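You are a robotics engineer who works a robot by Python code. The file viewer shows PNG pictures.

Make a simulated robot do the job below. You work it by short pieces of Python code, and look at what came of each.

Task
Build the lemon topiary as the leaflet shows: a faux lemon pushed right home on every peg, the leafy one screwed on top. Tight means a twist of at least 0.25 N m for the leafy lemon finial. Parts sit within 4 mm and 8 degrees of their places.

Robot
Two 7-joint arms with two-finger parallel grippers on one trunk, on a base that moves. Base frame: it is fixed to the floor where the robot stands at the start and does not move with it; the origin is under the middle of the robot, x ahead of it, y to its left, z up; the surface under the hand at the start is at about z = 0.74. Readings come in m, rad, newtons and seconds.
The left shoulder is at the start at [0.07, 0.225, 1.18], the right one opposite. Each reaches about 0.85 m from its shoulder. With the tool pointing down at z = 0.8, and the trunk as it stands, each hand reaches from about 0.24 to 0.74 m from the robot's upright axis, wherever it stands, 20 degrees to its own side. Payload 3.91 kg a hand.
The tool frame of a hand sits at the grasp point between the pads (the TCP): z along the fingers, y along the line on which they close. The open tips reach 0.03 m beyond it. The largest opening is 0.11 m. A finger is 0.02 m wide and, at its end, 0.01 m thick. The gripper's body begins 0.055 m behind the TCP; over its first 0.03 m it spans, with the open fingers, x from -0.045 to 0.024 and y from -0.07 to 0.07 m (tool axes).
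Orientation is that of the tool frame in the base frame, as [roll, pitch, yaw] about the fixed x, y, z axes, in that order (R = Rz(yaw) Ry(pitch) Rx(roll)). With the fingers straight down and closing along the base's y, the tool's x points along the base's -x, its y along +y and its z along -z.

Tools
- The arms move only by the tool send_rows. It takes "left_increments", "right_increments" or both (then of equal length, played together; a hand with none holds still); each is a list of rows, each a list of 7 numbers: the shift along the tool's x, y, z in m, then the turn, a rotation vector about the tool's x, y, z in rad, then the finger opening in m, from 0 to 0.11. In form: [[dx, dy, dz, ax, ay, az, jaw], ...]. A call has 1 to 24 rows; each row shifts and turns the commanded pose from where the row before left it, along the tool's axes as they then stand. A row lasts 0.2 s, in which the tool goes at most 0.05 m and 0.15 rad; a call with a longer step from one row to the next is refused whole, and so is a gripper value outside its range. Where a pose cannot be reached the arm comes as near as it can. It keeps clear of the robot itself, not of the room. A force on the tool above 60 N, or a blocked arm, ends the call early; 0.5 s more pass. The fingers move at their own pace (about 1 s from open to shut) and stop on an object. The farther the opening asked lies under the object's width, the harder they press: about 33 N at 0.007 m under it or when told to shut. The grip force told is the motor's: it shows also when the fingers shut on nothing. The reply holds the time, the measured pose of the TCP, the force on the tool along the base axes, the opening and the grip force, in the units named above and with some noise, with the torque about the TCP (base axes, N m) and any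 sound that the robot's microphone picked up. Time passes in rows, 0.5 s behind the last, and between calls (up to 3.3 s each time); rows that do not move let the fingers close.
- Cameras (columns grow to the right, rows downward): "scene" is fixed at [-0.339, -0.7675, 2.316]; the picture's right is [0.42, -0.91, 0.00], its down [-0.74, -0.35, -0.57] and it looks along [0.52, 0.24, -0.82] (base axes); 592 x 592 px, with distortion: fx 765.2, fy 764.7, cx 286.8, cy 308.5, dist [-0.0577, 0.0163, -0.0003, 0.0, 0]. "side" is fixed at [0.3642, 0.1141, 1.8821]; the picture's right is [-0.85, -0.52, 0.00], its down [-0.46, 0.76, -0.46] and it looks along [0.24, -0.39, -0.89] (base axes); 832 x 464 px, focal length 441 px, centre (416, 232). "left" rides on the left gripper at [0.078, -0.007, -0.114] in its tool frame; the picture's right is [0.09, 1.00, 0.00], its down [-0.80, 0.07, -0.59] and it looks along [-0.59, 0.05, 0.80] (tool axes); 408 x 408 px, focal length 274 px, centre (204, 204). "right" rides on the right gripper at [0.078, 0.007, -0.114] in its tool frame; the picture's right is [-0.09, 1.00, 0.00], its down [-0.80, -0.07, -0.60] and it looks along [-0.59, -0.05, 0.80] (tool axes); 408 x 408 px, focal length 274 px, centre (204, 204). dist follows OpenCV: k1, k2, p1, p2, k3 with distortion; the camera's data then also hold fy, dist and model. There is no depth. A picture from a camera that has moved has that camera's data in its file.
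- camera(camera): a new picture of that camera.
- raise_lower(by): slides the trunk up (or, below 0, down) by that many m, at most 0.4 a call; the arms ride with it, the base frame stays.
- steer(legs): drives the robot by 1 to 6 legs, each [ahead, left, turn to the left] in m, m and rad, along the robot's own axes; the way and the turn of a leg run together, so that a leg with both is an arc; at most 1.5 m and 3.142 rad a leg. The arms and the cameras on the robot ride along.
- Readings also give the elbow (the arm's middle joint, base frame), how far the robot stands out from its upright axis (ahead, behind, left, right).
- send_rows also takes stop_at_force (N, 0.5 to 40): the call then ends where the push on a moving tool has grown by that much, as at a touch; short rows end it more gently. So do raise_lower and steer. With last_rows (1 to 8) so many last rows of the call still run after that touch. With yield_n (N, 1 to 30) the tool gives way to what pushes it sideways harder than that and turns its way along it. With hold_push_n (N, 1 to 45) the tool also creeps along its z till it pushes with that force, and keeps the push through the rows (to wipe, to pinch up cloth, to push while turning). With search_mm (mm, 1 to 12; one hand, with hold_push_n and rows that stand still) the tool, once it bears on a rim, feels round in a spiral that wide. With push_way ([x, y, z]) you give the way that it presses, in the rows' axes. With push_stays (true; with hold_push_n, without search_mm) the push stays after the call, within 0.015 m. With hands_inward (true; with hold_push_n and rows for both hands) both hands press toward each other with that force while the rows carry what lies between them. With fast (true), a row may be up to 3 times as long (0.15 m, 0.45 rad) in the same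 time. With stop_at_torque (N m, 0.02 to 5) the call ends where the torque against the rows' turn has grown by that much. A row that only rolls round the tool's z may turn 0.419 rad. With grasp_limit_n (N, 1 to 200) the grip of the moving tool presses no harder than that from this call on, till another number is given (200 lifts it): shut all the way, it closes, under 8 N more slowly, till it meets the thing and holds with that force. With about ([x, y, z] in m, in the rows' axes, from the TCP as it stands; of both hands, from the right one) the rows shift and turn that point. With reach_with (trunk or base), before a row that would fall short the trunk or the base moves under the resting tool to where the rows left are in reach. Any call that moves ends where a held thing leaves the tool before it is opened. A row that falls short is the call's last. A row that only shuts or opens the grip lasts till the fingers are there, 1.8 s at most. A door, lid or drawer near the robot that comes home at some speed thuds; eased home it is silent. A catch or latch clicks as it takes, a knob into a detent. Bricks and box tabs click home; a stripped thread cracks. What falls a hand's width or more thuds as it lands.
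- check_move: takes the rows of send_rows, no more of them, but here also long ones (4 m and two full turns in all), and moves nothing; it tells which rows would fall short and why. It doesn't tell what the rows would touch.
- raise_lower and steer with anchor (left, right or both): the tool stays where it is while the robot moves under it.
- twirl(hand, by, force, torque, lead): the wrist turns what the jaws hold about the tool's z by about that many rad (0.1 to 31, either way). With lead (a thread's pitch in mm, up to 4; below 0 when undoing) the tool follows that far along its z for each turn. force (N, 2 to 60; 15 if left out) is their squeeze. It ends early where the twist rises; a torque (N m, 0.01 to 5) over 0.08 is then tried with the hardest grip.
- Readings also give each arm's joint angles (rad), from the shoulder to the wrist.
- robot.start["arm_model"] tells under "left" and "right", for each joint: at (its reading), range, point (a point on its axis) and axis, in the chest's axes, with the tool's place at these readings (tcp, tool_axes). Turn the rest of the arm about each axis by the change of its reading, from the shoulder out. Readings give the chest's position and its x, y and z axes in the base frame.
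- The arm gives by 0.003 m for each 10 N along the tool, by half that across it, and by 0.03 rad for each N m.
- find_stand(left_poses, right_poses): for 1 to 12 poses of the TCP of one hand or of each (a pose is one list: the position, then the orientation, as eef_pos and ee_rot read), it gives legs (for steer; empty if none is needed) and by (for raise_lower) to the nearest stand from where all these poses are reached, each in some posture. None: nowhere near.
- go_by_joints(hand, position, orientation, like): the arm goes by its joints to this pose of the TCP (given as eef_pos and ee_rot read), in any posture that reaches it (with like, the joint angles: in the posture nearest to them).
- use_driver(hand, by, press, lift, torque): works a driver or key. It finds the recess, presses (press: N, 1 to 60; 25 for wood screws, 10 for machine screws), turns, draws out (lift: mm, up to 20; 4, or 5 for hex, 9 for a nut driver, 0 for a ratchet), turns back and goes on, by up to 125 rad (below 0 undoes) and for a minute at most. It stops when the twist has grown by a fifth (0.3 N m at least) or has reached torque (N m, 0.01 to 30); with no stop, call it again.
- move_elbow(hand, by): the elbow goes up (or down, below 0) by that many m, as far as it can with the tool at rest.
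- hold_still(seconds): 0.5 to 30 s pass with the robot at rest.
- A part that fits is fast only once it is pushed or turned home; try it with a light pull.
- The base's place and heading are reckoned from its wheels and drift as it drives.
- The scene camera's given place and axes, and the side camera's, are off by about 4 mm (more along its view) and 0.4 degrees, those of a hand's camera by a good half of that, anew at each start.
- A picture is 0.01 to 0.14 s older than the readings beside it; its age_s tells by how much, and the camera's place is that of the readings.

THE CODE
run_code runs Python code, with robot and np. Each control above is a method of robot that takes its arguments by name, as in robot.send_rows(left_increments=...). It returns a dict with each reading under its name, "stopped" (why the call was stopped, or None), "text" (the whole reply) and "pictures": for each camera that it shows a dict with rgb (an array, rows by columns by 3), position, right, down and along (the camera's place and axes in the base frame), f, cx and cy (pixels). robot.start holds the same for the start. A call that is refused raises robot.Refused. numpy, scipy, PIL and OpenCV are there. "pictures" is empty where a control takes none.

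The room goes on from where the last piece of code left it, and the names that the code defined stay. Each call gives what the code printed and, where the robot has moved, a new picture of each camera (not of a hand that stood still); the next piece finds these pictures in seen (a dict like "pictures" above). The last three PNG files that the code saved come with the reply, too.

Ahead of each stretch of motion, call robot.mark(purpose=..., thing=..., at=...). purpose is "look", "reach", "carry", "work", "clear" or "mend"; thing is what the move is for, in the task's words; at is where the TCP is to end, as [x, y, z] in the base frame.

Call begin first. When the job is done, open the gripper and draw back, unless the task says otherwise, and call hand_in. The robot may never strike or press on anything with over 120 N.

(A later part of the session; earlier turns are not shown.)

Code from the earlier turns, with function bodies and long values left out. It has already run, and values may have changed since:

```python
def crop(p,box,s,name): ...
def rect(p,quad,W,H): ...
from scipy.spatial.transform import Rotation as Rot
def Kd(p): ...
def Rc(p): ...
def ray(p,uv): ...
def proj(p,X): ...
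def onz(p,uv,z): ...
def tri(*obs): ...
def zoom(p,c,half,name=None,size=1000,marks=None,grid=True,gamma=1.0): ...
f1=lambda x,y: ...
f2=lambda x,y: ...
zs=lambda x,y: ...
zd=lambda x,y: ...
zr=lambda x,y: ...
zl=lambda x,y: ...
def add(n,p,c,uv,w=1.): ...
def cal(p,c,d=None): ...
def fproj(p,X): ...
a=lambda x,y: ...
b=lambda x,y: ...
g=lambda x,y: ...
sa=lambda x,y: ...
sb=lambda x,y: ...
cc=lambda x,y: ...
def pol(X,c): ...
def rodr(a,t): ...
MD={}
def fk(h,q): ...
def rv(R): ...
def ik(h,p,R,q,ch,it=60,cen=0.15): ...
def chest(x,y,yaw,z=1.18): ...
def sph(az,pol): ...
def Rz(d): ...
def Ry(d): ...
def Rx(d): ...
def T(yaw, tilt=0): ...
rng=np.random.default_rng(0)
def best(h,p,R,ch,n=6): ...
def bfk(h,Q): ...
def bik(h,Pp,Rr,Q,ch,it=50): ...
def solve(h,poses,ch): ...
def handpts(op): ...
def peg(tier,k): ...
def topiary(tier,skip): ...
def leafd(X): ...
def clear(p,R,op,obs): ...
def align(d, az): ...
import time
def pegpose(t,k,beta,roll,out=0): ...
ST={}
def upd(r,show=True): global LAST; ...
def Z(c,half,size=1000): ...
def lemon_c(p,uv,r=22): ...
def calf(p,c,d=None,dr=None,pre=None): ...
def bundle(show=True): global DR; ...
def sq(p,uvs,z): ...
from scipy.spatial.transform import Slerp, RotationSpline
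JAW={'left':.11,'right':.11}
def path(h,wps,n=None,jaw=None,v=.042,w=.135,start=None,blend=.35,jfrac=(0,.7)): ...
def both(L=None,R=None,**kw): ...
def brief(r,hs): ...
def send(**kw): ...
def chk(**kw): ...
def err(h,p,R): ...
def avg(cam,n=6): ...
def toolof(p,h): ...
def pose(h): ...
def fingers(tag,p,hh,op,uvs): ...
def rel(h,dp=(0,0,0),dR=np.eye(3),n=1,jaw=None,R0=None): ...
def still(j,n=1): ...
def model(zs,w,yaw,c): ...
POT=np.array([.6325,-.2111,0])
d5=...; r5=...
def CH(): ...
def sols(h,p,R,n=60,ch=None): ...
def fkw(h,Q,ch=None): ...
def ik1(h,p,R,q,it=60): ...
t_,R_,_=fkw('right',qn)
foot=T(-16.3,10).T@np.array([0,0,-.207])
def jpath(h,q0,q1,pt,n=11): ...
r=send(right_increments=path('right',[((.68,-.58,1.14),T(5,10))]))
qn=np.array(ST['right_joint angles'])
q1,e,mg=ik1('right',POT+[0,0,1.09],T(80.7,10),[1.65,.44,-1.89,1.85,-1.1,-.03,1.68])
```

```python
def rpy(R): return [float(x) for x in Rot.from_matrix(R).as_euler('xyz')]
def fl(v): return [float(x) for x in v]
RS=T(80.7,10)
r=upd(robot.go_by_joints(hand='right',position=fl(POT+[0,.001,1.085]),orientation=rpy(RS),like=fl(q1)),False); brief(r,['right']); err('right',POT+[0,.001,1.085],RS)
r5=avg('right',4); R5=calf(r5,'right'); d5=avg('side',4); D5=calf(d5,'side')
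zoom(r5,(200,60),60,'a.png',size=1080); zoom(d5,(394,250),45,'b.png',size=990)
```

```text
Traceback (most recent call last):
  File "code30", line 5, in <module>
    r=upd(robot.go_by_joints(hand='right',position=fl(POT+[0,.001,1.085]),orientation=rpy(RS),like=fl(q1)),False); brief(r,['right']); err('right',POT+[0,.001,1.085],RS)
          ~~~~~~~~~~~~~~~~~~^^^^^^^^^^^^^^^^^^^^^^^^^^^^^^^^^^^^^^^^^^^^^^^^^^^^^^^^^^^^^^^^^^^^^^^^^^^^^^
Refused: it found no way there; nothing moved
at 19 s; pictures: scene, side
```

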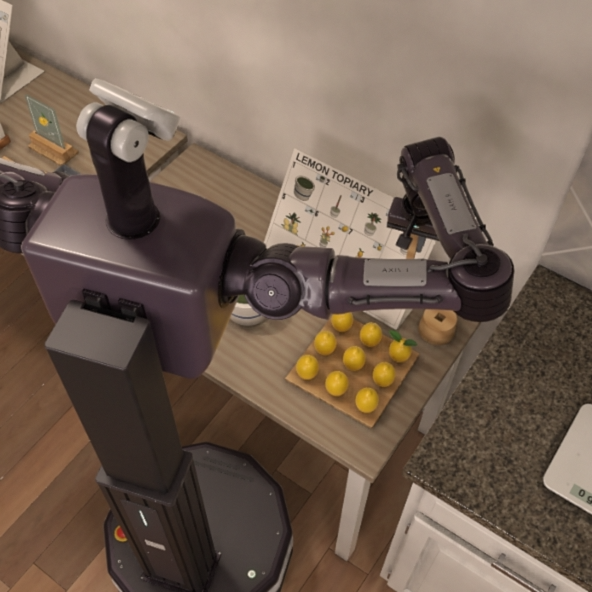

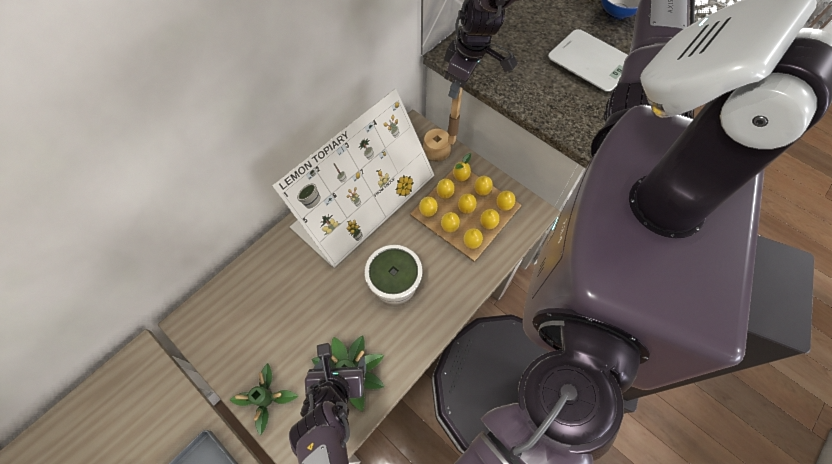

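```python
Q=np.linspace(qn,q1,11); t_,R_,_=fkw('right',Q)
p0,R0=pose('right')
wps=[(t_[i]+(p0-t_[0])*(1-i/10),R_[i]) for i in (2,4,6,8)]+[(POT+[0,.001,1.085],RS)]
mv=dict(right_increments=path('right',wps)); print(len(mv['right_increments'])); c=chk(**mv); print({k:v for k,v in c.items() if k not in('pictures','text')})
for hd in (80.7,-9.3):
  for mid in [[],[((.72,-.45,1.14),T(40,10))],[((.74,-.5,1.2),T(40,25))],[((.66,-.42,1.12),T(70,35))],[((.66,-.42,1.2),T(70,10))]]:
    mv=dict(right_increments=path('right',mid+[(POT+[0,.001,1.085],T(hd,10))])); print(hd,[m[0] for m in mid],len(mv['right_increments']),end=' '); c=chk(**mv)
```

```text
19
right hand would fall short: row 14, 15, 16, 17 (row 14: joint 1, 2 at its end (1 is at the shoulder); short by 0.006 m and 0.052 rad; another posture of the arm reaches the last pose; with reach_with the robot looks for a place from which the rows are in reach)
{'stopped': None, 'right hand would fall short': 'row 14, 15, 16, 17 (row 14: joint 1, 2 at its end (1 is at the shoulder); short by 0.006 m and 0.052 rad; another posture of the arm reaches the last pose; with reach_with the robot looks for a place from which the rows are in reach)'}
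80.7 [] 13 right hand would fall short: row 10, 11, 12, 13 (row 10: joint 1, 2 at its end (1 is at the shoulder); short by 0.012 m and 0.035 rad; another posture of the arm reaches the last pose; with reach_with the robot looks for a place from which the rows are in reach)
80.7 [(0.72, -0.45, 1.14)] 14 right hand would fall short: row 11, 12, 13, 14 (row 11: joint 1, 2 at its end (1 is at the shoulder); short by 0.012 m and 0.035 rad; another posture of the arm reaches the last pose; with reach_with the robot looks for a place from which the rows are in reach)
80.7 [(0.74, -0.5, 1.2)] 16 right hand would fall short: row 14, 15, 16 (row 14: joint 1, 2 at its end (1 is at the shoulder); short by 0.033 m and 0.07 rad; another posture of the arm reaches the last pose; with reach_with the robot looks for a place from which the rows are in reach)
80.7 [(0.66, -0.42, 1.12)] 17 right hand would fall short: row 15, 16, 17 (row 15: joint 1, 2 at its end (1 is at the shoulder); short by 0.015 m and 0.035 rad; another posture of the arm reaches the last pose; with reach_with the robot looks for a place from which the rows are in reach)
80.7 [(0.66, -0.42, 1.2)] 17 right hand would fall short: row 15, 16, 17 (row 15: joint 1, 2 at its end (1 is at the shoulder); short by 0.033 m and 0.017 rad; another posture of the arm reaches the last pose; with reach_with the robot looks for a place from which the rows are in reach)
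-9.3 [] 12 right hand would fall short: row 7, 8, 9, 10, 11, 12 (row 7: joint 1, 7 at its end (1 is at the shoulder); short by 0.02 m and 0.017 rad; another posture of the arm reaches the last pose; with reach_with the robot looks for a place from which the rows are in reach)
-9.3 [(0.72, -0.45, 1.14)] 14 right hand would fall short: row 11, 12, 13, 14 (row 11: joint 1, 2 at its end (1 is at the shoulder); short by 0.042 m and 0.14 rad; another posture of the arm reaches the last pose; with reach_with the robot looks for a place from which the rows are in reach)
-9.3 [(0.74, -0.5, 1.2)] 16 right hand would fall short: row 12, 13, 14, 15, 16 (row 12: joint 1, 2, 7 at its end (1 is at the shoulder); short by 0.005 m and 0.017 rad; another posture of the arm reaches the last pose; with reach_with the robot looks for a place from which the rows are in reach)
-9.3 [(0.66, -0.42, 1.12)] 23 right hand would fall short: row 19, 20, 21, 22 (row 19: joint 1, 2 at its end (1 is at the shoulder); short by 0.021 m and 0.14 rad; another posture of the arm reaches the last pose; with reach_with the robot looks for a place from which the rows are in reach)
-9.3 [(0.66, -0.42, 1.2)] 22 right hand would fall short: row 17, 18, 19, 20, 21 (row 17: joint 1, 2 at its end (1 is at the shoulder); short by 0.007 m and 0.035 rad; another posture of the arm reaches the last pose; with reach_with the robot looks for a place from which the rows are in reach)
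at 19 s; pictures: scene, side
```

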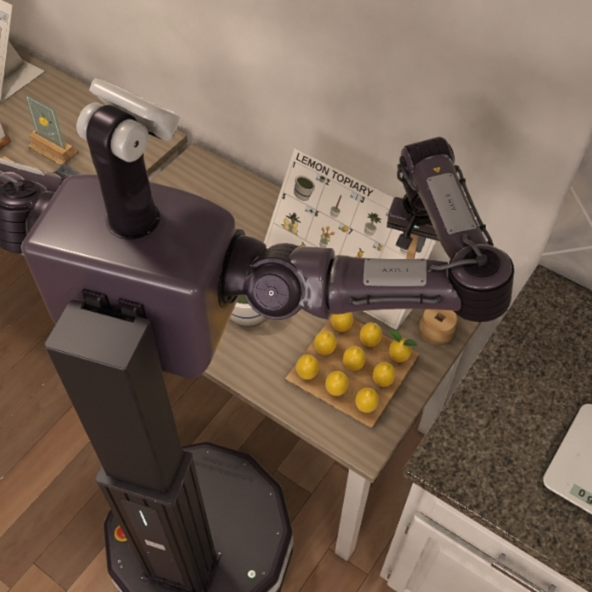

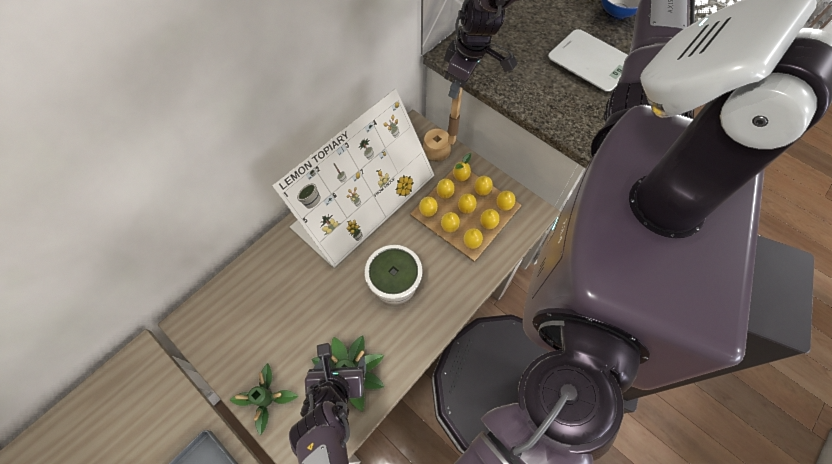

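```python
def selfmotion(h,q,sign=-1,steps=400,show=True):
    m=MD[h]; q=np.array(q,float); p,R,_,_=fk(h,q); out=[q.copy()]; prev=None
    for k in range(steps):
        t,Rt,pts,axs=fk(h,q); J=np.vstack([np.cross(axs,t-pts).T,.3*axs.T]); n=np.linalg.svd(J)[2][-1]
        if prev is None:
            if (fk(h,q+n*.01)[2][3,2]-pts[3,2])*sign<0: n=-n
        elif n@prev<0: n=-n
        prev=n; q=q+n*.02+np.linalg.pinv(J)@np.r_[p-t,.3*rv(R@Rt.T)]
        if (q<m['lo']).any() or (q>m['hi']).any(): break
        out.append(q.copy())
    out=np.array(out)
    if show:
        for q in out[np.unique(np.linspace(0,len(out)-1,6).astype(int))]: print('   ',np.round(q,2),np.round(fkw(h,q)[2][0,3],3))
    return out
_=selfmotion('right',qn)
for p,R in [((.66,-.5,1.12),T(30,10)),((.66,-.45,1.12),T(60,25)),((.66,-.5,1.1),T(60,30)),((.62,-.55,1.1),T(5,10))]:
    q,e,mg=ik1('right',p,R,qn,it=8); print(p,e); _=selfmotion('right',q)
```

```text
[-0.55  1.76  0.53  2.01 -1.33  0.03  2.17] [ 0.392 -0.739  1.424]
    [-0.66  1.73  0.67  2.   -1.36  0.01  2.16] [ 0.392 -0.741  1.415]
    [-0.78  1.71  0.8   2.   -1.39 -0.    2.15] [ 0.393 -0.741  1.408]
    [-0.9   1.7   0.93  2.   -1.41 -0.01  2.15] [ 0.393 -0.742  1.402]
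    [-1.02  1.69  1.06  1.99 -1.43 -0.02  2.14] [ 0.393 -0.742  1.397]
    [-1.14  1.68  1.19  1.99 -1.44 -0.03  2.14] [ 0.393 -0.742  1.392]
(0.66, -0.5, 1.12) 1.9274558563409444e-16
    [-0.74  1.9   0.64  2.13 -1.17  0.06  1.98] [ 0.425 -0.722  1.445]
    [-0.81  1.87  0.72  2.13 -1.2   0.05  1.97] [ 0.425 -0.725  1.436]
    [-0.9   1.85  0.82  2.13 -1.24  0.03  1.96] [ 0.425 -0.727  1.427]
    [-0.97  1.83  0.91  2.12 -1.27  0.02  1.95] [ 0.425 -0.728  1.419]
    [-1.06  1.82  1.01  2.12 -1.29  0.01  1.95] [ 0.425 -0.729  1.412]
    [-1.15  1.8   1.12  2.12 -1.32 -0.    1.94] [ 0.425 -0.73   1.405]
(0.66, -0.45, 1.12) 1.0688232876413258e-16
    [-0.69  1.76  0.55  2.18 -0.93  0.11  1.41] [ 0.398 -0.738  1.418]
    [-0.77  1.74  0.64  2.18 -0.96  0.1   1.41] [ 0.398 -0.739  1.411]
    [-0.86  1.72  0.74  2.18 -0.98  0.1   1.4 ] [ 0.397 -0.74   1.405]
    [-0.95  1.71  0.85  2.18 -1.    0.09  1.39] [ 0.397 -0.741  1.399]
    [-1.04  1.7   0.95  2.18 -1.02  0.08  1.39] [ 0.396 -0.741  1.395]
    [-1.14  1.69  1.05  2.17 -1.04  0.08  1.38] [ 0.396 -0.742  1.391]
(0.66, -0.5, 1.1) 4.374045490961468e-12
    [-0.52  1.43  0.44  2.1  -1.09  0.09  1.1 ] [ 0.342 -0.751  1.338]
    [-0.42  1.39  0.36  2.09 -1.13  0.07  1.08] [ 0.341 -0.75   1.326]
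    [-0.33  1.33  0.31  2.08 -1.19  0.04  1.06] [ 0.341 -0.746  1.31 ]
    [-0.24  1.26  0.27  2.07 -1.28  0.    1.04] [ 0.34  -0.74   1.287]
    [-0.17  1.18  0.27  2.06 -1.37 -0.04  1.02] [ 0.341 -0.732  1.266]
    [-0.11  1.09  0.27  2.05 -1.46 -0.09  0.99] [ 0.344 -0.721  1.241]
(0.62, -0.55, 1.1) 2.7060147472628053e-13
    [-0.52  1.6   0.44  2.22 -1.36 -0.14  2.26] [ 0.367 -0.749  1.382]
    [-0.64  1.59  0.57  2.22 -1.37 -0.14  2.26] [ 0.367 -0.75   1.381]
    [-0.77  1.59  0.7   2.22 -1.37 -0.14  2.26] [ 0.367 -0.75   1.38 ]
    [-0.9   1.59  0.83  2.22 -1.38 -0.14  2.26] [ 0.367 -0.75   1.379]
    [-1.02  1.58  0.96  2.22 -1.38 -0.14  2.26] [ 0.367 -0.75   1.378]
    [-1.15  1.58  1.09  2.22 -1.38 -0.14  2.26] [ 0.367 -0.75   1.378]
at 19 s; pictures: none, as the robot has not moved
```

```python
for z in (1.115,1.14,1.17):
    q1,e,mg=ik1('right',POT+[0,0,z],RS,q1)
    try:
        r=upd(robot.go_by_joints(hand='right',position=fl(POT+[0,.001,z]),orientation=rpy(RS),like=fl(q1)),False); brief(r,['right']); err('right',POT+[0,.001,z],RS); break
    except robot.Refused as ex: print(z,q1,ex)
```

```text
1.115 [ 1.8635  0.4418 -1.9087  1.9246 -1.1089  0.1418  1.7827] it found no way there; nothing moved
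1.14 [ 1.9416  0.443  -1.912   1.9412 -1.1092  0.2104  1.8083] it found no way there; nothing moved
1.17 [ 2.0325  0.4438 -1.9137  1.9523 -1.1098  0.2945  1.8316] it found no way there; nothing moved
at 19 s; pictures: scene, side
```

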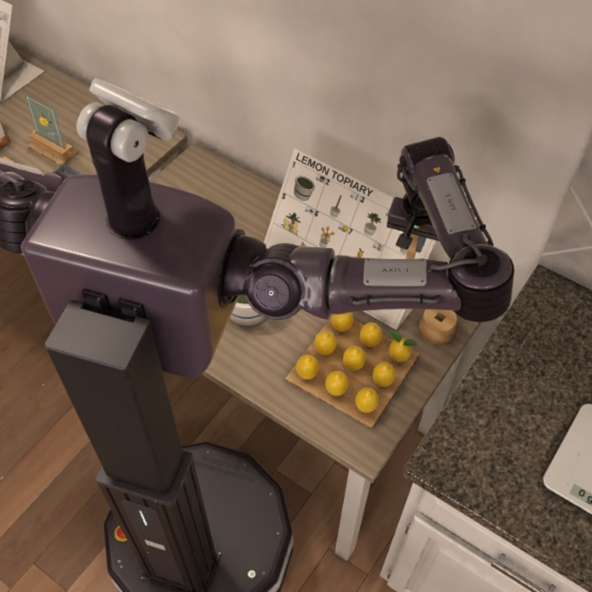

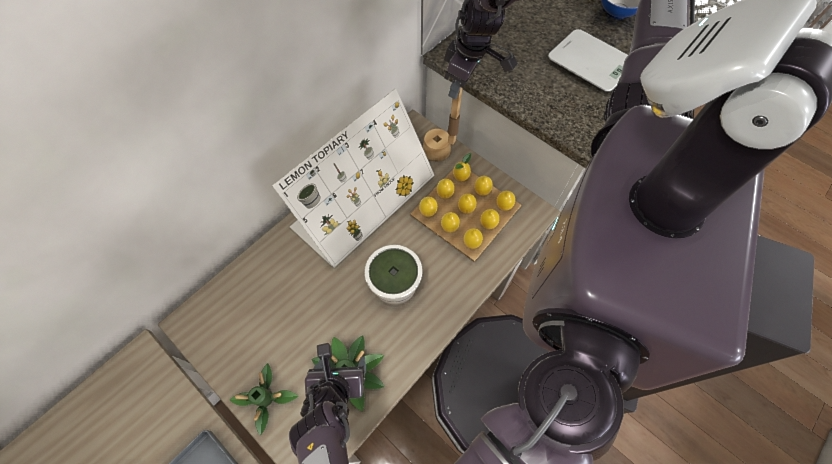

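```python
def follow(h,q,poses,qrest=None,k=0.,sub=2,ch=None,Wt=None):
    m=MD[h]; cp,cR=ch or CH(); q=np.array(q,float); out=[]; errs=[]
    for p,R in poses:
        p=cR.T@(p-cp); R=cR.T@R
        for it in range(sub+2):
            t,Rt,pts,axs=fk(h,q); e=np.r_[p-t,.3*rv(R@Rt.T)]; J=np.vstack([np.cross(axs,t-pts).T,.3*axs.T]); free=np.ones(7)
            for _ in range(3):
                Jf=J*free; Ji=Jf.T@np.linalg.inv(Jf@Jf.T+1e-4*np.eye(6)); dq=Ji@e
                if qrest is not None: z=k*(qrest-q)*free; dq+=z-Ji@(Jf@z)
                bad=((q+dq<m['lo'])|(q+dq>m['hi']))&(free>0)
                if not bad.any(): break
                q=np.where(bad,np.clip(q+dq,m['lo'],m['hi']),q); free[bad]=0
            q=np.clip(q+dq,m['lo'],m['hi'])
        t,Rt,_,_=fk(h,q); errs.append(np.linalg.norm(np.r_[p-t,.3*rv(R@Rt.T)])); out.append(q.copy())
    return np.array(out),np.array(errs)
def line(h,qa,qb,n):
    t_,R_,_=fkw(h,[qa,qb]); sl=Slerp([0,1],Rot.from_matrix(R_)); return [(t_[0]+(t_[1]-t_[0])*u,sl(u).as_matrix()) for u in np.linspace(0,1,n+1)[1:]]
D=[('right',[0.021,2.26,0.016,1.745,-1.47,0.684,1.778],[-0.808,2.143,0.227,1.569,-0.768,0.258,2.358],19),
('right',[-0.808,2.143,0.227,1.569,-0.768,0.258,2.358],[-1.136,2.356,0.086,1.438,-0.33,0.262,2.656],6),
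('right',[-1.14,2.391,0.052,1.433,-0.297,0.274,2.733],[-0.841,2.309,0.049,1.566,-0.534,0.314,2.616],7),
('right',[-1.121,1.965,0.721,1.489,-1.016,0.084,2.286],[-0.553,1.759,0.534,2.009,-1.326,0.033,2.168],6),
('left',[2.339,0.243,-1.841,1.932,-1.223,0.668,-3.005],[1.281,1.126,-2.162,1.721,-0.253,0.089,-2.18],19)]
for hh,qa,qb,n in D:
    print(np.array(qb))
    print('  minnorm',np.round(follow(hh,qa,line(hh,qa,qb,n))[0][-1],2))
    for nm,qr in(('start',MD[hh]['q0']),('mid',(MD[hh]['lo']+MD[hh]['hi'])/2)):
        print('  ',nm,np.round(follow(hh,qa,line(hh,qa,qb,n),qr,.03)[0][-1],2))
```

```text
[-0.808  2.143  0.227  1.569 -0.768  0.258  2.358]
  minnorm [-0.82  2.11  0.27  1.56 -0.81  0.24  2.33]
   start [-0.82  2.12  0.27  1.56 -0.8   0.24  2.34]
   mid [-0.85  2.08  0.33  1.56 -0.85  0.22  2.31]
[-1.136  2.356  0.086  1.438 -0.33   0.262  2.656]
  minnorm [-1.15  2.3   0.16  1.43 -0.41  0.24  2.59]
   start [-1.15  2.29  0.18  1.43 -0.42  0.24  2.58]
   mid [-1.15  2.3   0.17  1.43 -0.41  0.24  2.59]
[-0.841  2.309  0.049  1.566 -0.534  0.314  2.616]
  minnorm [-0.84  2.4  -0.05  1.58 -0.41  0.35  2.7 ]
   start [-0.88  2.18  0.22  1.54 -0.71  0.25  2.5 ]
   mid [-0.91  2.12  0.32  1.53 -0.79  0.22  2.44]
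[-0.553  1.759  0.534  2.009 -1.326  0.033  2.168]
  minnorm [-0.77  1.71  0.79  2.   -1.39 -0.    2.15]
   start [-0.39  1.84  0.32  2.02 -1.23  0.08  2.19]
   mid [-0.35  1.87  0.26  2.03 -1.2   0.1   2.2 ]
[ 1.281  1.126 -2.162  1.721 -0.253  0.089 -2.18 ]
  minnorm [ 1.32  1.12 -2.21  1.72 -0.23  0.09 -2.16]
   start [ 1.32  1.12 -2.21  1.72 -0.23  0.09 -2.16]
   mid [ 0.58  1.16 -1.25  1.7  -0.57  0.01 -2.42]
at 19 s; pictures: none, as the robot has not moved
```

```python
def rows2poses(rows,start):
    p,R=start; out=[]
    for r_ in rows:
        p=p+R@np.array(r_[:3]); R=R@Rot.from_rotvec(r_[3:6]).as_matrix(); out.append((p,R))
    return out
qn=np.array(ST['right_joint angles']); st0=pose('right'); t_,R_,_=fkw('right',qn); off=t_[0]-st0[0]
found=[]; t0=time.time()
goal=(POT+[0,.001,1.075],RS)
while time.time()-t0<50:
    W=[(np.array([rng.uniform(.5,.7),rng.uniform(-.6,-.4),rng.uniform(1.0,1.15)]),T(rng.uniform(0,80),rng.uniform(10,50)))]
    if rng.random()<.6: W.append((np.array([rng.uniform(.52,.7),rng.uniform(-.45,-.25),rng.uniform(1.0,1.15)]),T(rng.uniform(20,90),rng.uniform(10,50))))
    rows=path('right',W+[goal],start=st0)
    if len(rows)>24: continue
    Ps=rows2poses(rows,st0); F=np.array([p+R@foot for p,R in Ps])
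    if F[:,2].min()<.862 or leafd(F).min()<.05: continue
    Q,e=follow('right',qn,[(p+off,R) for p,R in Ps],sub=1)
    if e.max()<.003 and Q[-1,0]>1: found.append((len(rows),np.abs(np.diff(Q,axis=0)).max(),W,Q))
print(len(found))
found.sort(key=lambda f:f[0]+10*f[1])
for f in found[:10]:
    print(f[0],round(f[1],2),[(np.round(p,2),np.round(R[:,2],2)) for p,R in f[2]],np.round(f[3][-1],2),end=' ')
    c=chk(right_increments=path('right',f[2]+[goal],start=st0))
```

```text
219
15 0.53 [(array([ 0.58, -0.42,  1.07]), array([ 0.48,  0.26, -0.84]))] [ 1.36  0.47 -1.46  1.83 -1.46 -0.18  1.62] every row is in reach
16 0.44 [(array([ 0.6 , -0.45,  1.05]), array([ 0.6 ,  0.3 , -0.74]))] [ 1.38  0.47 -1.47  1.83 -1.45 -0.18  1.62] every row is in reach
17 0.35 [(array([ 0.58, -0.49,  1.13]), array([ 0.38,  0.16, -0.91])), (array([ 0.65, -0.36,  1.11]), array([ 0.55,  0.43, -0.71]))] [ 1.37  0.47 -1.47  1.83 -1.45 -0.18  1.62] right hand would fall short: row 14, 15, 16, 17 (row 14: joint 1, 2 at its end (1 is at the shoulder); short by 0.01 m and 0.052 rad; another posture of the arm reaches the last pose; with reach_with the robot looks for a place from which the rows are in reach)
16 0.46 [(array([ 0.66, -0.49,  1.08]), array([ 0.62,  0.21, -0.76]))] [ 1.36  0.47 -1.46  1.83 -1.46 -0.18  1.62] every row is in reach
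16 0.46 [(array([ 0.61, -0.47,  1.06]), array([ 0.5 ,  0.37, -0.78])), (array([ 0.65, -0.4 ,  1.08]), array([ 0.41,  0.55, -0.73]))] [ 1.37  0.47 -1.46  1.83 -1.45 -0.18  1.62] every row is in reach
15 0.56 [(array([ 0.58, -0.42,  1.09]), array([ 0.43,  0.25, -0.87]))] [ 1.36  0.47 -1.45  1.83 -1.47 -0.19  1.61] every row is in reach
16 0.47 [(array([ 0.62, -0.51,  1.07]), array([ 0.59,  0.28, -0.76]))] [ 1.38  0.47 -1.48  1.83 -1.44 -0.17  1.62] every row is in reach
17 0.37 [(array([ 0.61, -0.51,  1.11]), array([ 0.62,  0.08, -0.78]))] [ 1.36  0.47 -1.45  1.83 -1.46 -0.19  1.61] every row is in reach
16 0.48 [(array([ 0.56, -0.47,  1.11]), array([ 0.34,  0.31, -0.89])), (array([ 0.62, -0.35,  1.07]), array([ 0.24,  0.6 , -0.76]))] [ 1.39  0.47 -1.49  1.84 -1.43 -0.16  1.62] every row is in reach
17 0.38 [(array([ 0.6 , -0.45,  1.05]), array([ 0.48,  0.44, -0.76])), (array([ 0.6 , -0.28,  1.09]), array([ 0.22,  0.54, -0.81]))] [ 1.36  0.47 -1.45  1.83 -1.46 -0.19  1.61] every row is in reach
at 19 s; pictures: scene, side
```

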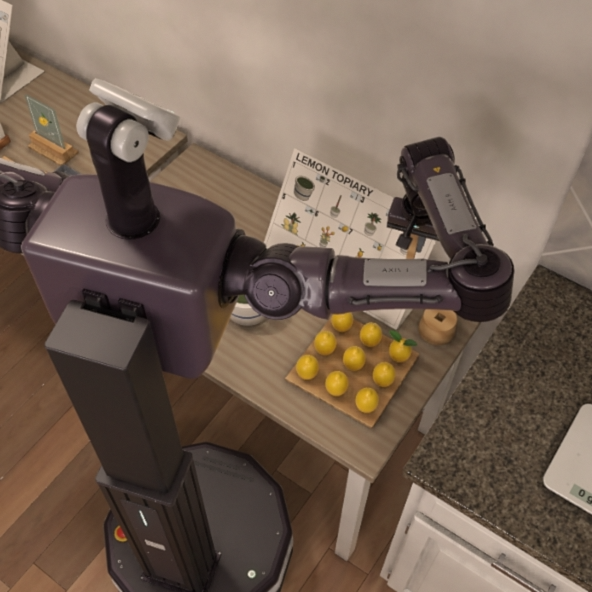

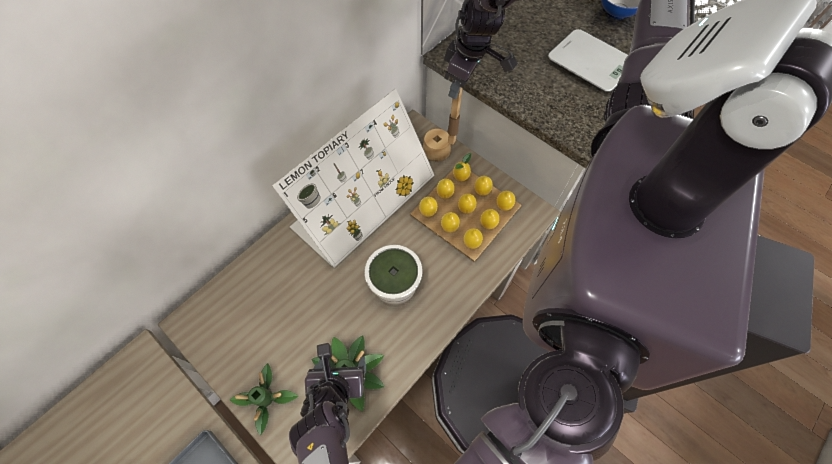

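```python
f=found[1]; r=send(right_increments=path('right',f[2]+[goal],start=st0)); err('right',*goal)
r5=avg('right',4); R5=calf(r5,'right'); d5=avg('side',4); D5=calf(d5,'side')
zoom(r5,(200,60),60,'a.png',size=1080); zoom(d5,(394,250),45,'b.png',size=990)
```

```text
t 23.0 stopped None
right [ 0.6343 -0.21    1.0765] [ 3.14   0.176 -1.738] F [-0.1, -0.3, -0.4] T [-0.02, 0.01, -0.02] open 0.0158 28.1 q [1.384, 0.478, -1.484, 1.84, -1.435, -0.173, 1.623] elb [0.5892, -0.5406, 1.3288]
  > right joints allow a turn about the tool's z of: [1.396, -5.061]
  key right joints allow a turn about the tool's z of [1.396, -5.061]
right miss mm [1.9 0.4 2.9] deg [ 0.06 -0.03 -0.28]
at 23 s; pictures: scene, right, side, a.png, b.png
```

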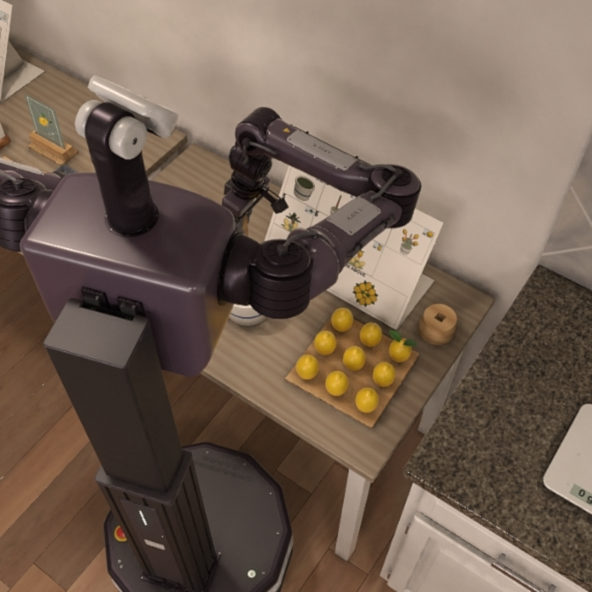

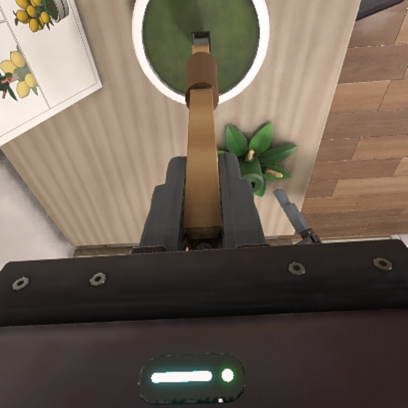

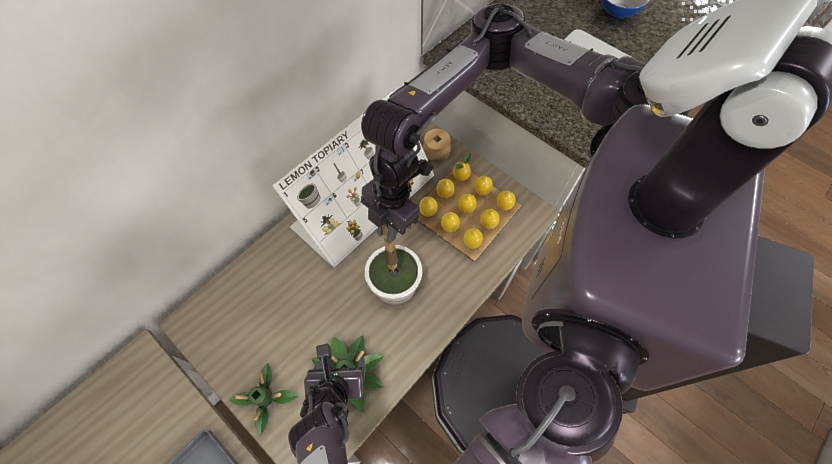

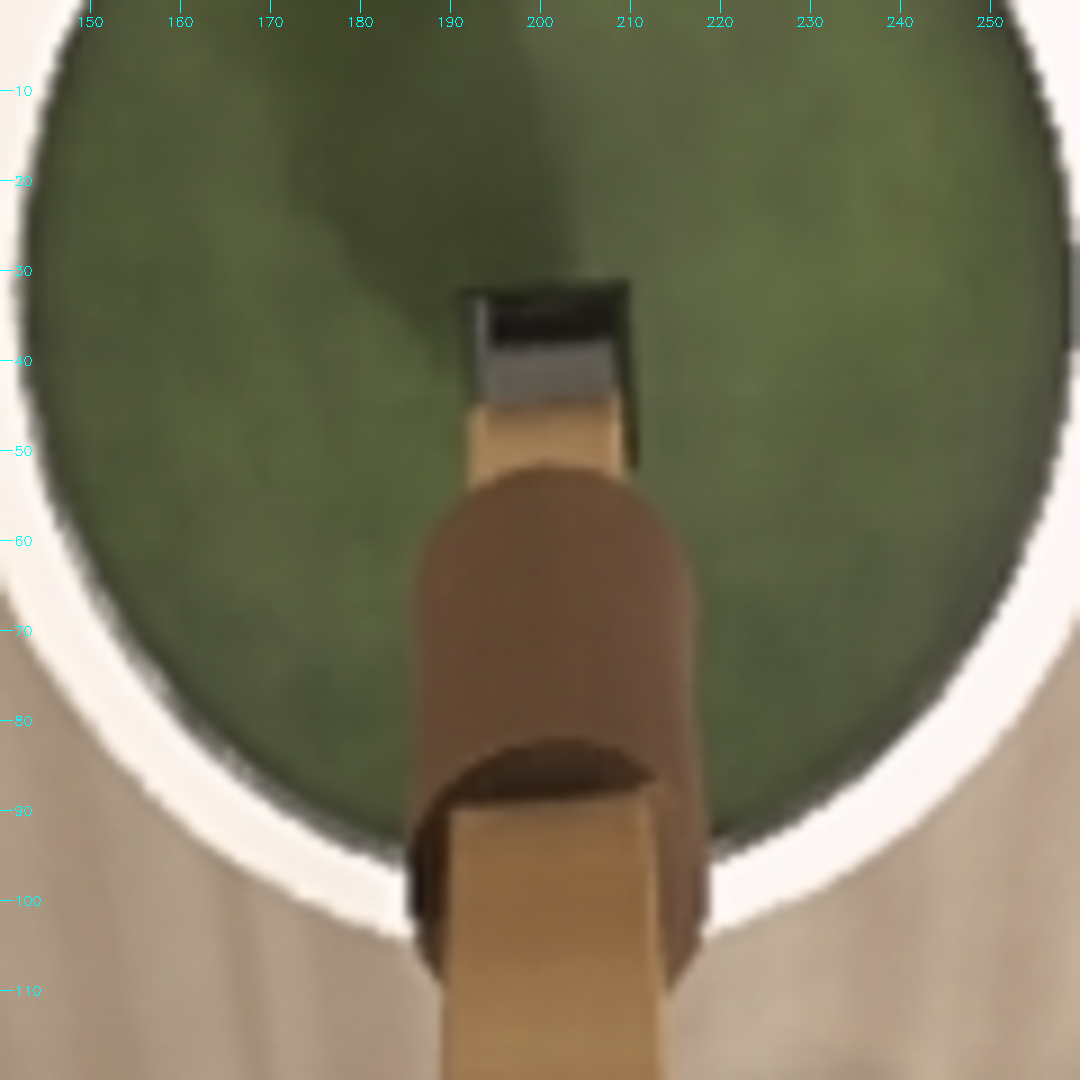

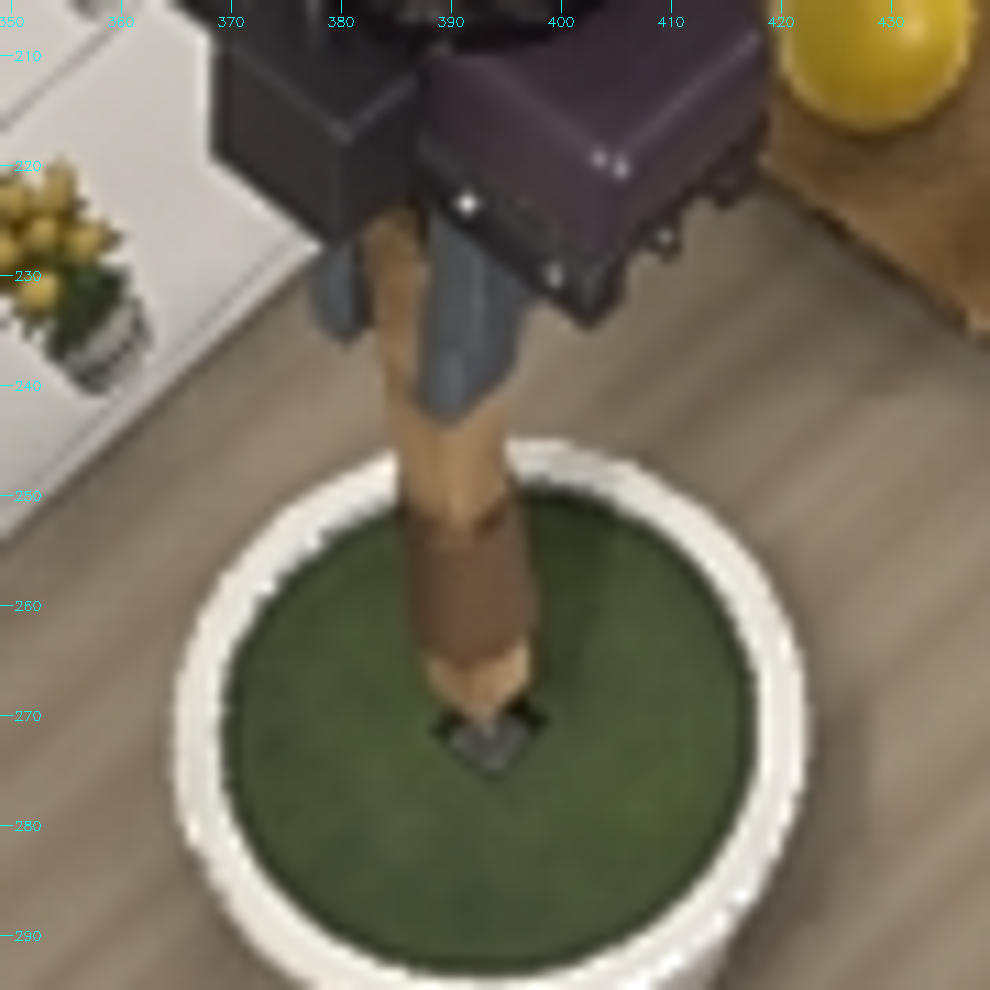

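```python
za,zb=Z((200,60),60,1080),Z((394,250),45,990)
p5,Rt5=toolof(r5,'right'); print(p5)
for z in(.8424,):
    a_,b_,c_=[onz(R5,za(*u),z) for u in[(463,289),(629,280),(640,472)]]; print('socket',(a_+c_)/2,np.linalg.norm(b_-a_),np.linalg.norm(c_-b_),np.degrees(np.arctan2(*(b_-a_)[1::-1])),np.degrees(np.arctan2(*(c_-b_)[1::-1])))
for z in(.865,.87,.875):
    a_,b_=[onz(R5,za(*u),z) for u in[(470,406),(620,396)]]; w_=np.linalg.norm(b_-a_); print('tenon',z,(a_+b_)/2+sph(80,90)*w_/2,w_,np.degrees(np.arctan2(*(b_-a_)[1::-1])))
a_,b_=[onz(R5,za(*u),p5[2]-.107) for u in[(451,806),(648,796)]]; w_=np.linalg.norm(b_-a_); print('shoulder',(a_+b_)/2+sph(80,90)*w_/2,w_,np.degrees(np.arctan2(*(b_-a_)[1::-1])))
print('collar bottom',onz(R5,za(555,605),p5[2]-.167),onz(D5,zb(477,610),p5[2]-.167),'sock side',onz(D5,zb(490,725),.8424))
print('tenon side corner',[onz(D5,zb(485,722),z)+sph(-10.5-45,90)*.0127 for z in(.865,.87,.875)])
```

```text
[ 0.6344 -0.2097  1.0779]
socket [ 0.6326 -0.2116  0.8424] 0.019408825090909233 0.02063365399405227 168.05112826391004 80.22196780239662
tenon 0.865 [ 0.634  -0.2081  0.865 ] 0.01685129039453535 168.7410738020597
tenon 0.87 [ 0.6336 -0.2096  0.87  ] 0.016576538665344472 168.74107380205962
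tenon 0.875 [ 0.6333 -0.2112  0.875 ] 0.016301786936153813 168.74107380205967
shoulder [ 0.6339 -0.2099  0.9709] 0.016200358008783992 168.10019300700375
collar bottom [ 0.6332 -0.2113  0.9109] [ 0.6326 -0.2108  0.9109] sock side [ 0.6332 -0.2114  0.8424]
tenon side corner [array([ 0.636 , -0.2147,  0.865 ]), array([ 0.6347, -0.2132,  0.87  ]), array([ 0.6334, -0.2116,  0.875 ])]
at 23 s; pictures: none, as the robot has not moved
```

```python
def seq(h,steps,jaw=None,R0=None):
    R0=pose(h)[1] if R0 is None else R0; j=JAW[h] if jaw is None else jaw
    return [fl(np.r_[R0.T@np.array(s,float),0,0,0,j]) for s in steps]
robot.mark(purpose='work',thing='stem into the pot',at=[.6335,-.2107,1.008])
r=send(right_increments=seq('right',[(-.0008,-.001,-.015)]+[(0,0,-.01)]*6),stop_at_force=6)
```

```text
t 26.7 stopped stopped in row 7 (right hand): the force on the tool changed by as much as was asked; the commanded pose now lies on the row's line, as far along as the tool got
right [ 0.6342 -0.2096  1.0064] [ 3.138  0.172 -1.738] F [0.1, 0.3, -0.6] T [0.11, 0.0, -0.01] open 0.0158 28.2 q [1.388, 0.459, -1.709, 1.766, -1.21, -0.204, 1.562] elb [0.5883, -0.5369, 1.3223]
  > right joints allow a turn about the tool's z of: [1.571, -4.887]
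  > stopped in row 7 (right hand): the force on the tool changed by as much as was asked; the commanded pose now lies on the row's line, as far along as the tool got
  key right joints allow a turn about the tool's z of [1.571, -4.887]
  key stopped in row 7 (right hand) the force on the tool changed by as much as was asked; the commanded pose now lies on the row's line, as far along as the tool got
at 27 s; pictures: scene, right, side
```

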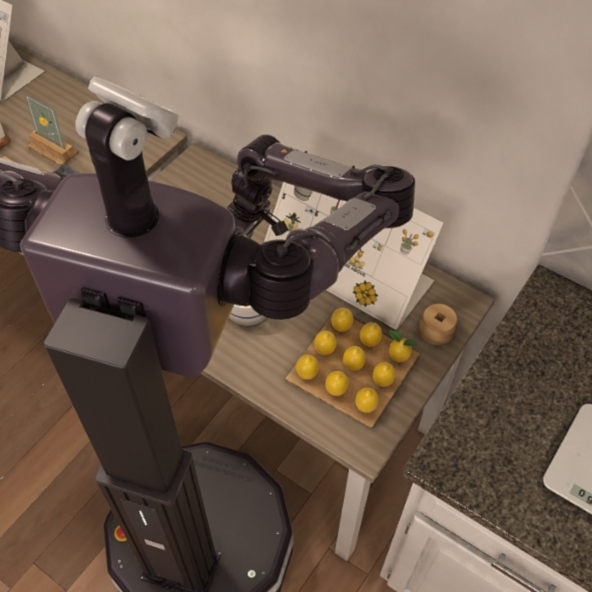

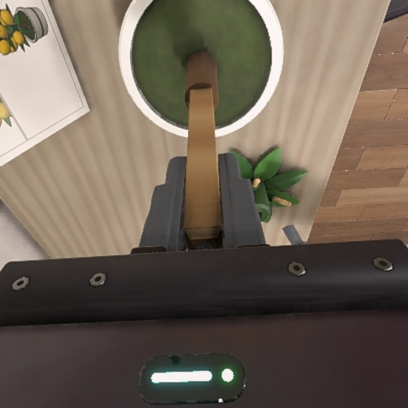

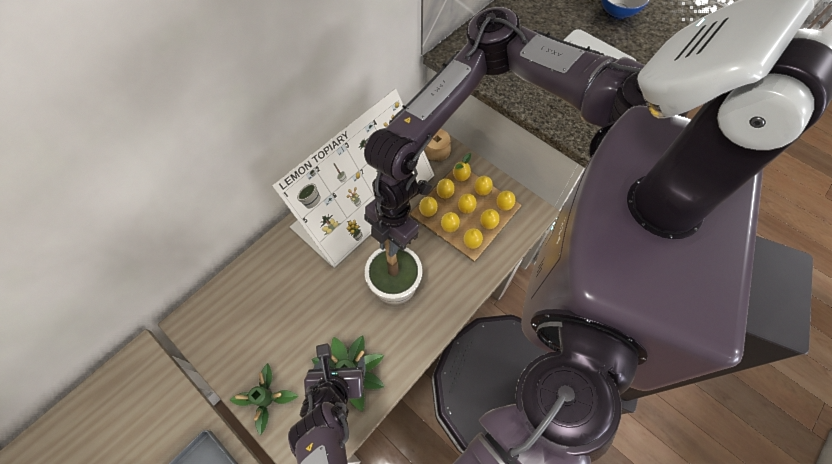

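```python
def brief(r,hs):
    print('t',r.get('clock'),'stopped',r['stopped'])
    for h in hs: print(h,np.array(r[h+'_eef_pos']),np.array(r[h+'_ee_rot']),'F',r[h+'_wrist_force'],'T',r[h+'_wrist_torque'],'open',r[h+'_opening'],r[h+'_finger_force'],'q',r[h+'_joint angles'])
    std=('clock','left_','right_','trunk travel','robot x','stands out','chest ','left joints allow','right joints allow','stopped in')
    for l in r['text'].split('\n'):
        if not l.startswith(std) : print('  >',l)
R0=pose('right')[1]
r=send(right_increments=still(JAW['right'],6),hold_push_n=18,push_way=fl(R0.T@[0,0,-1]))
```

```text
t 28.1 stopped None
right [ 0.634  -0.2103  1.0069] [ 3.14   0.172 -1.738] F [-0.5, -1.3, 17.6] T [-0.05, 0.07, -0.02] open 0.0158 28.3 q [1.386, 0.456, -1.709, 1.758, -1.21, -0.206, 1.557]
at 28 s; pictures: scene, side
```

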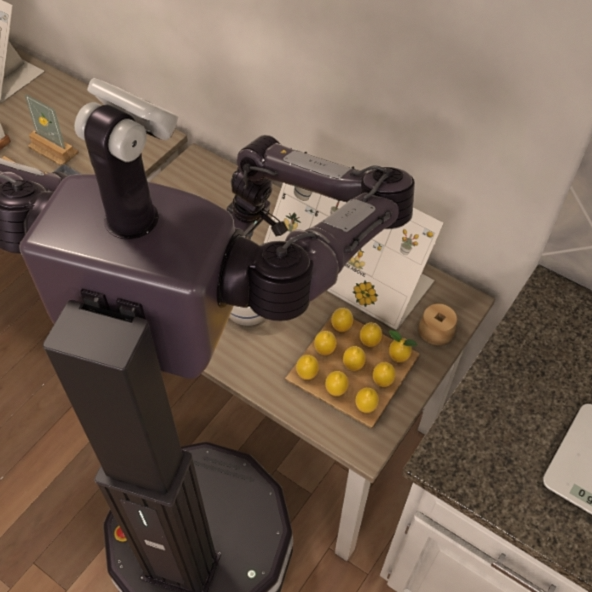

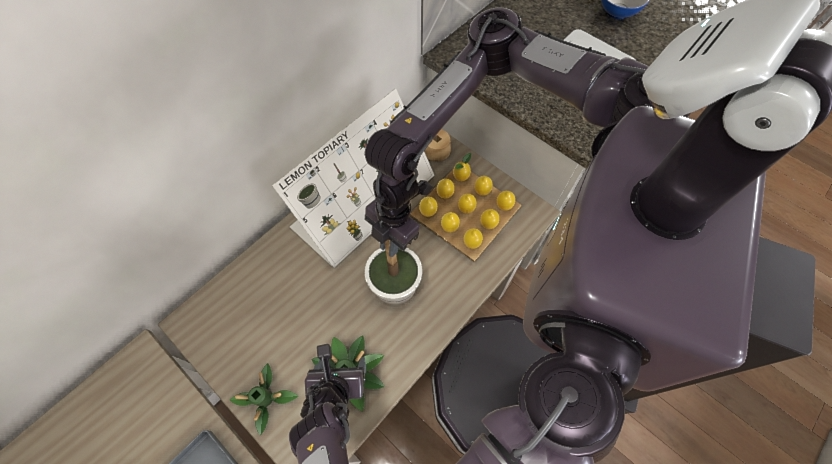

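```python
r=send(right_increments=seq('right',[(0,0,.0015)])+still(JAW['right'],3))
```

```text
t 29.0 stopped None
right [ 0.634  -0.2102  1.0069] [-3.141  0.17  -1.738] F [0.1, -1.2, 14.8] T [-0.05, 0.1, 0.01] open 0.0158 27.9 q [1.384, 0.456, -1.707, 1.759, -1.211, -0.208, 1.557]
at 29 s; pictures: scene, side
```

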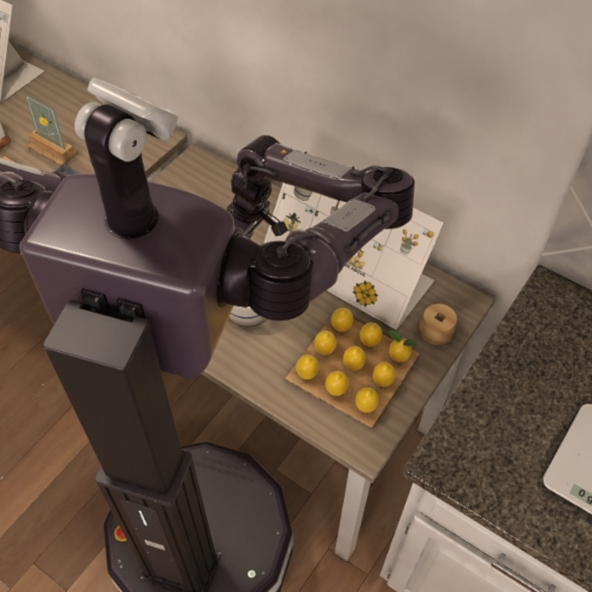

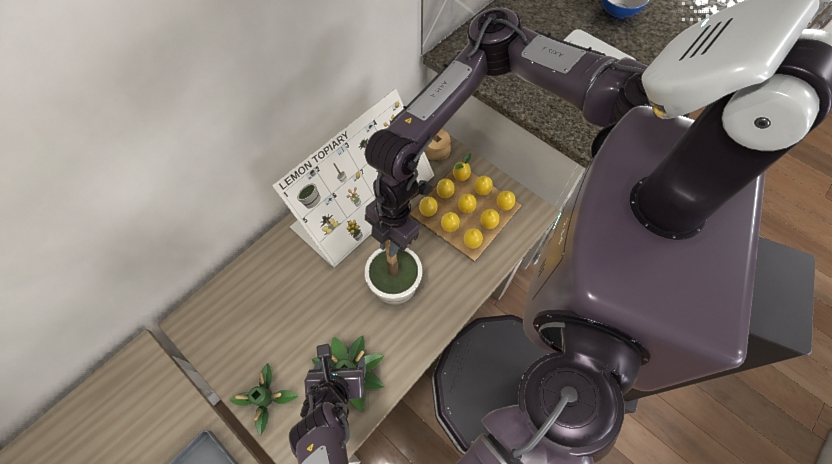

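```python
r=send(right_increments=seq('right',[(0,0,.004),(0,0,.0035)])+still(JAW['right'],3))
```

```text
t 30.1 stopped None
right [ 0.6346 -0.212   1.0076] [ 3.141  0.172 -1.738] F [-0.1, 1.6, -1.2] T [0.15, -0.05, -0.01] open 0.0158 27.9 q [1.386, 0.463, -1.703, 1.772, -1.213, -0.209, 1.562]
at 30 s; pictures: scene, side
```

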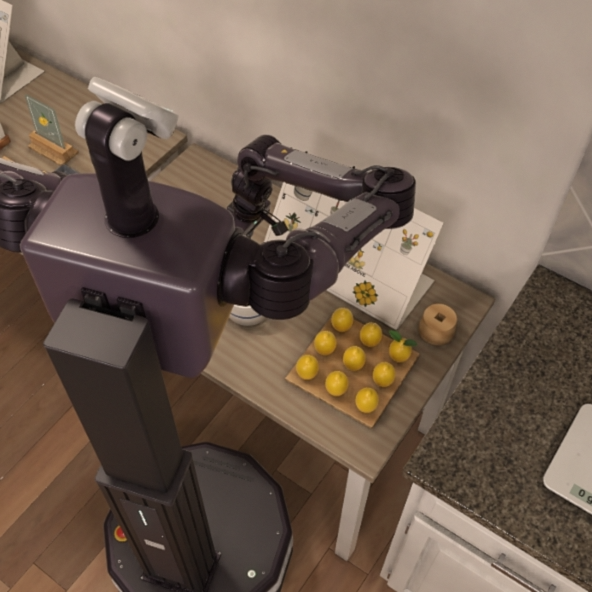

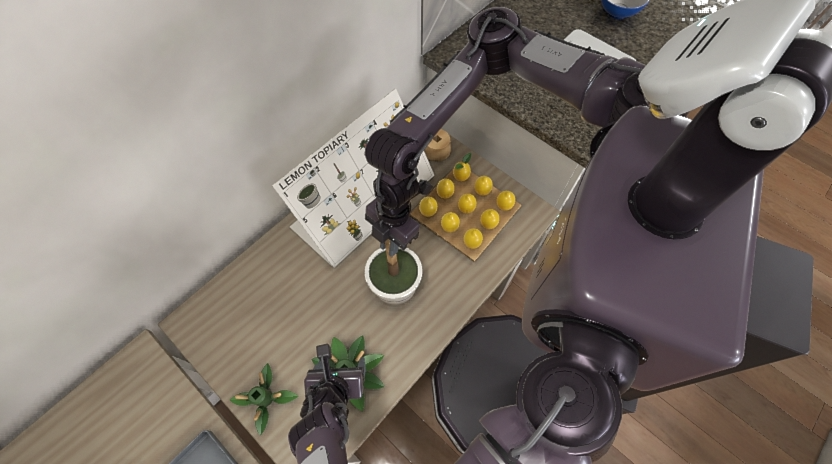

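```python
r=send(right_increments=seq('right',[(0,0,.002)])+still(JAW['right'],3))
```

```text
t 31.0 stopped None
right [ 0.6328 -0.2105  1.0094] [ 3.141  0.172 -1.738] F [-0.1, -0.1, -0.6] T [0.25, -0.1, -0.04] open 0.0158 28.0 q [1.389, 0.464, -1.7, 1.777, -1.216, -0.206, 1.566]
at 31 s; pictures: scene, side
```

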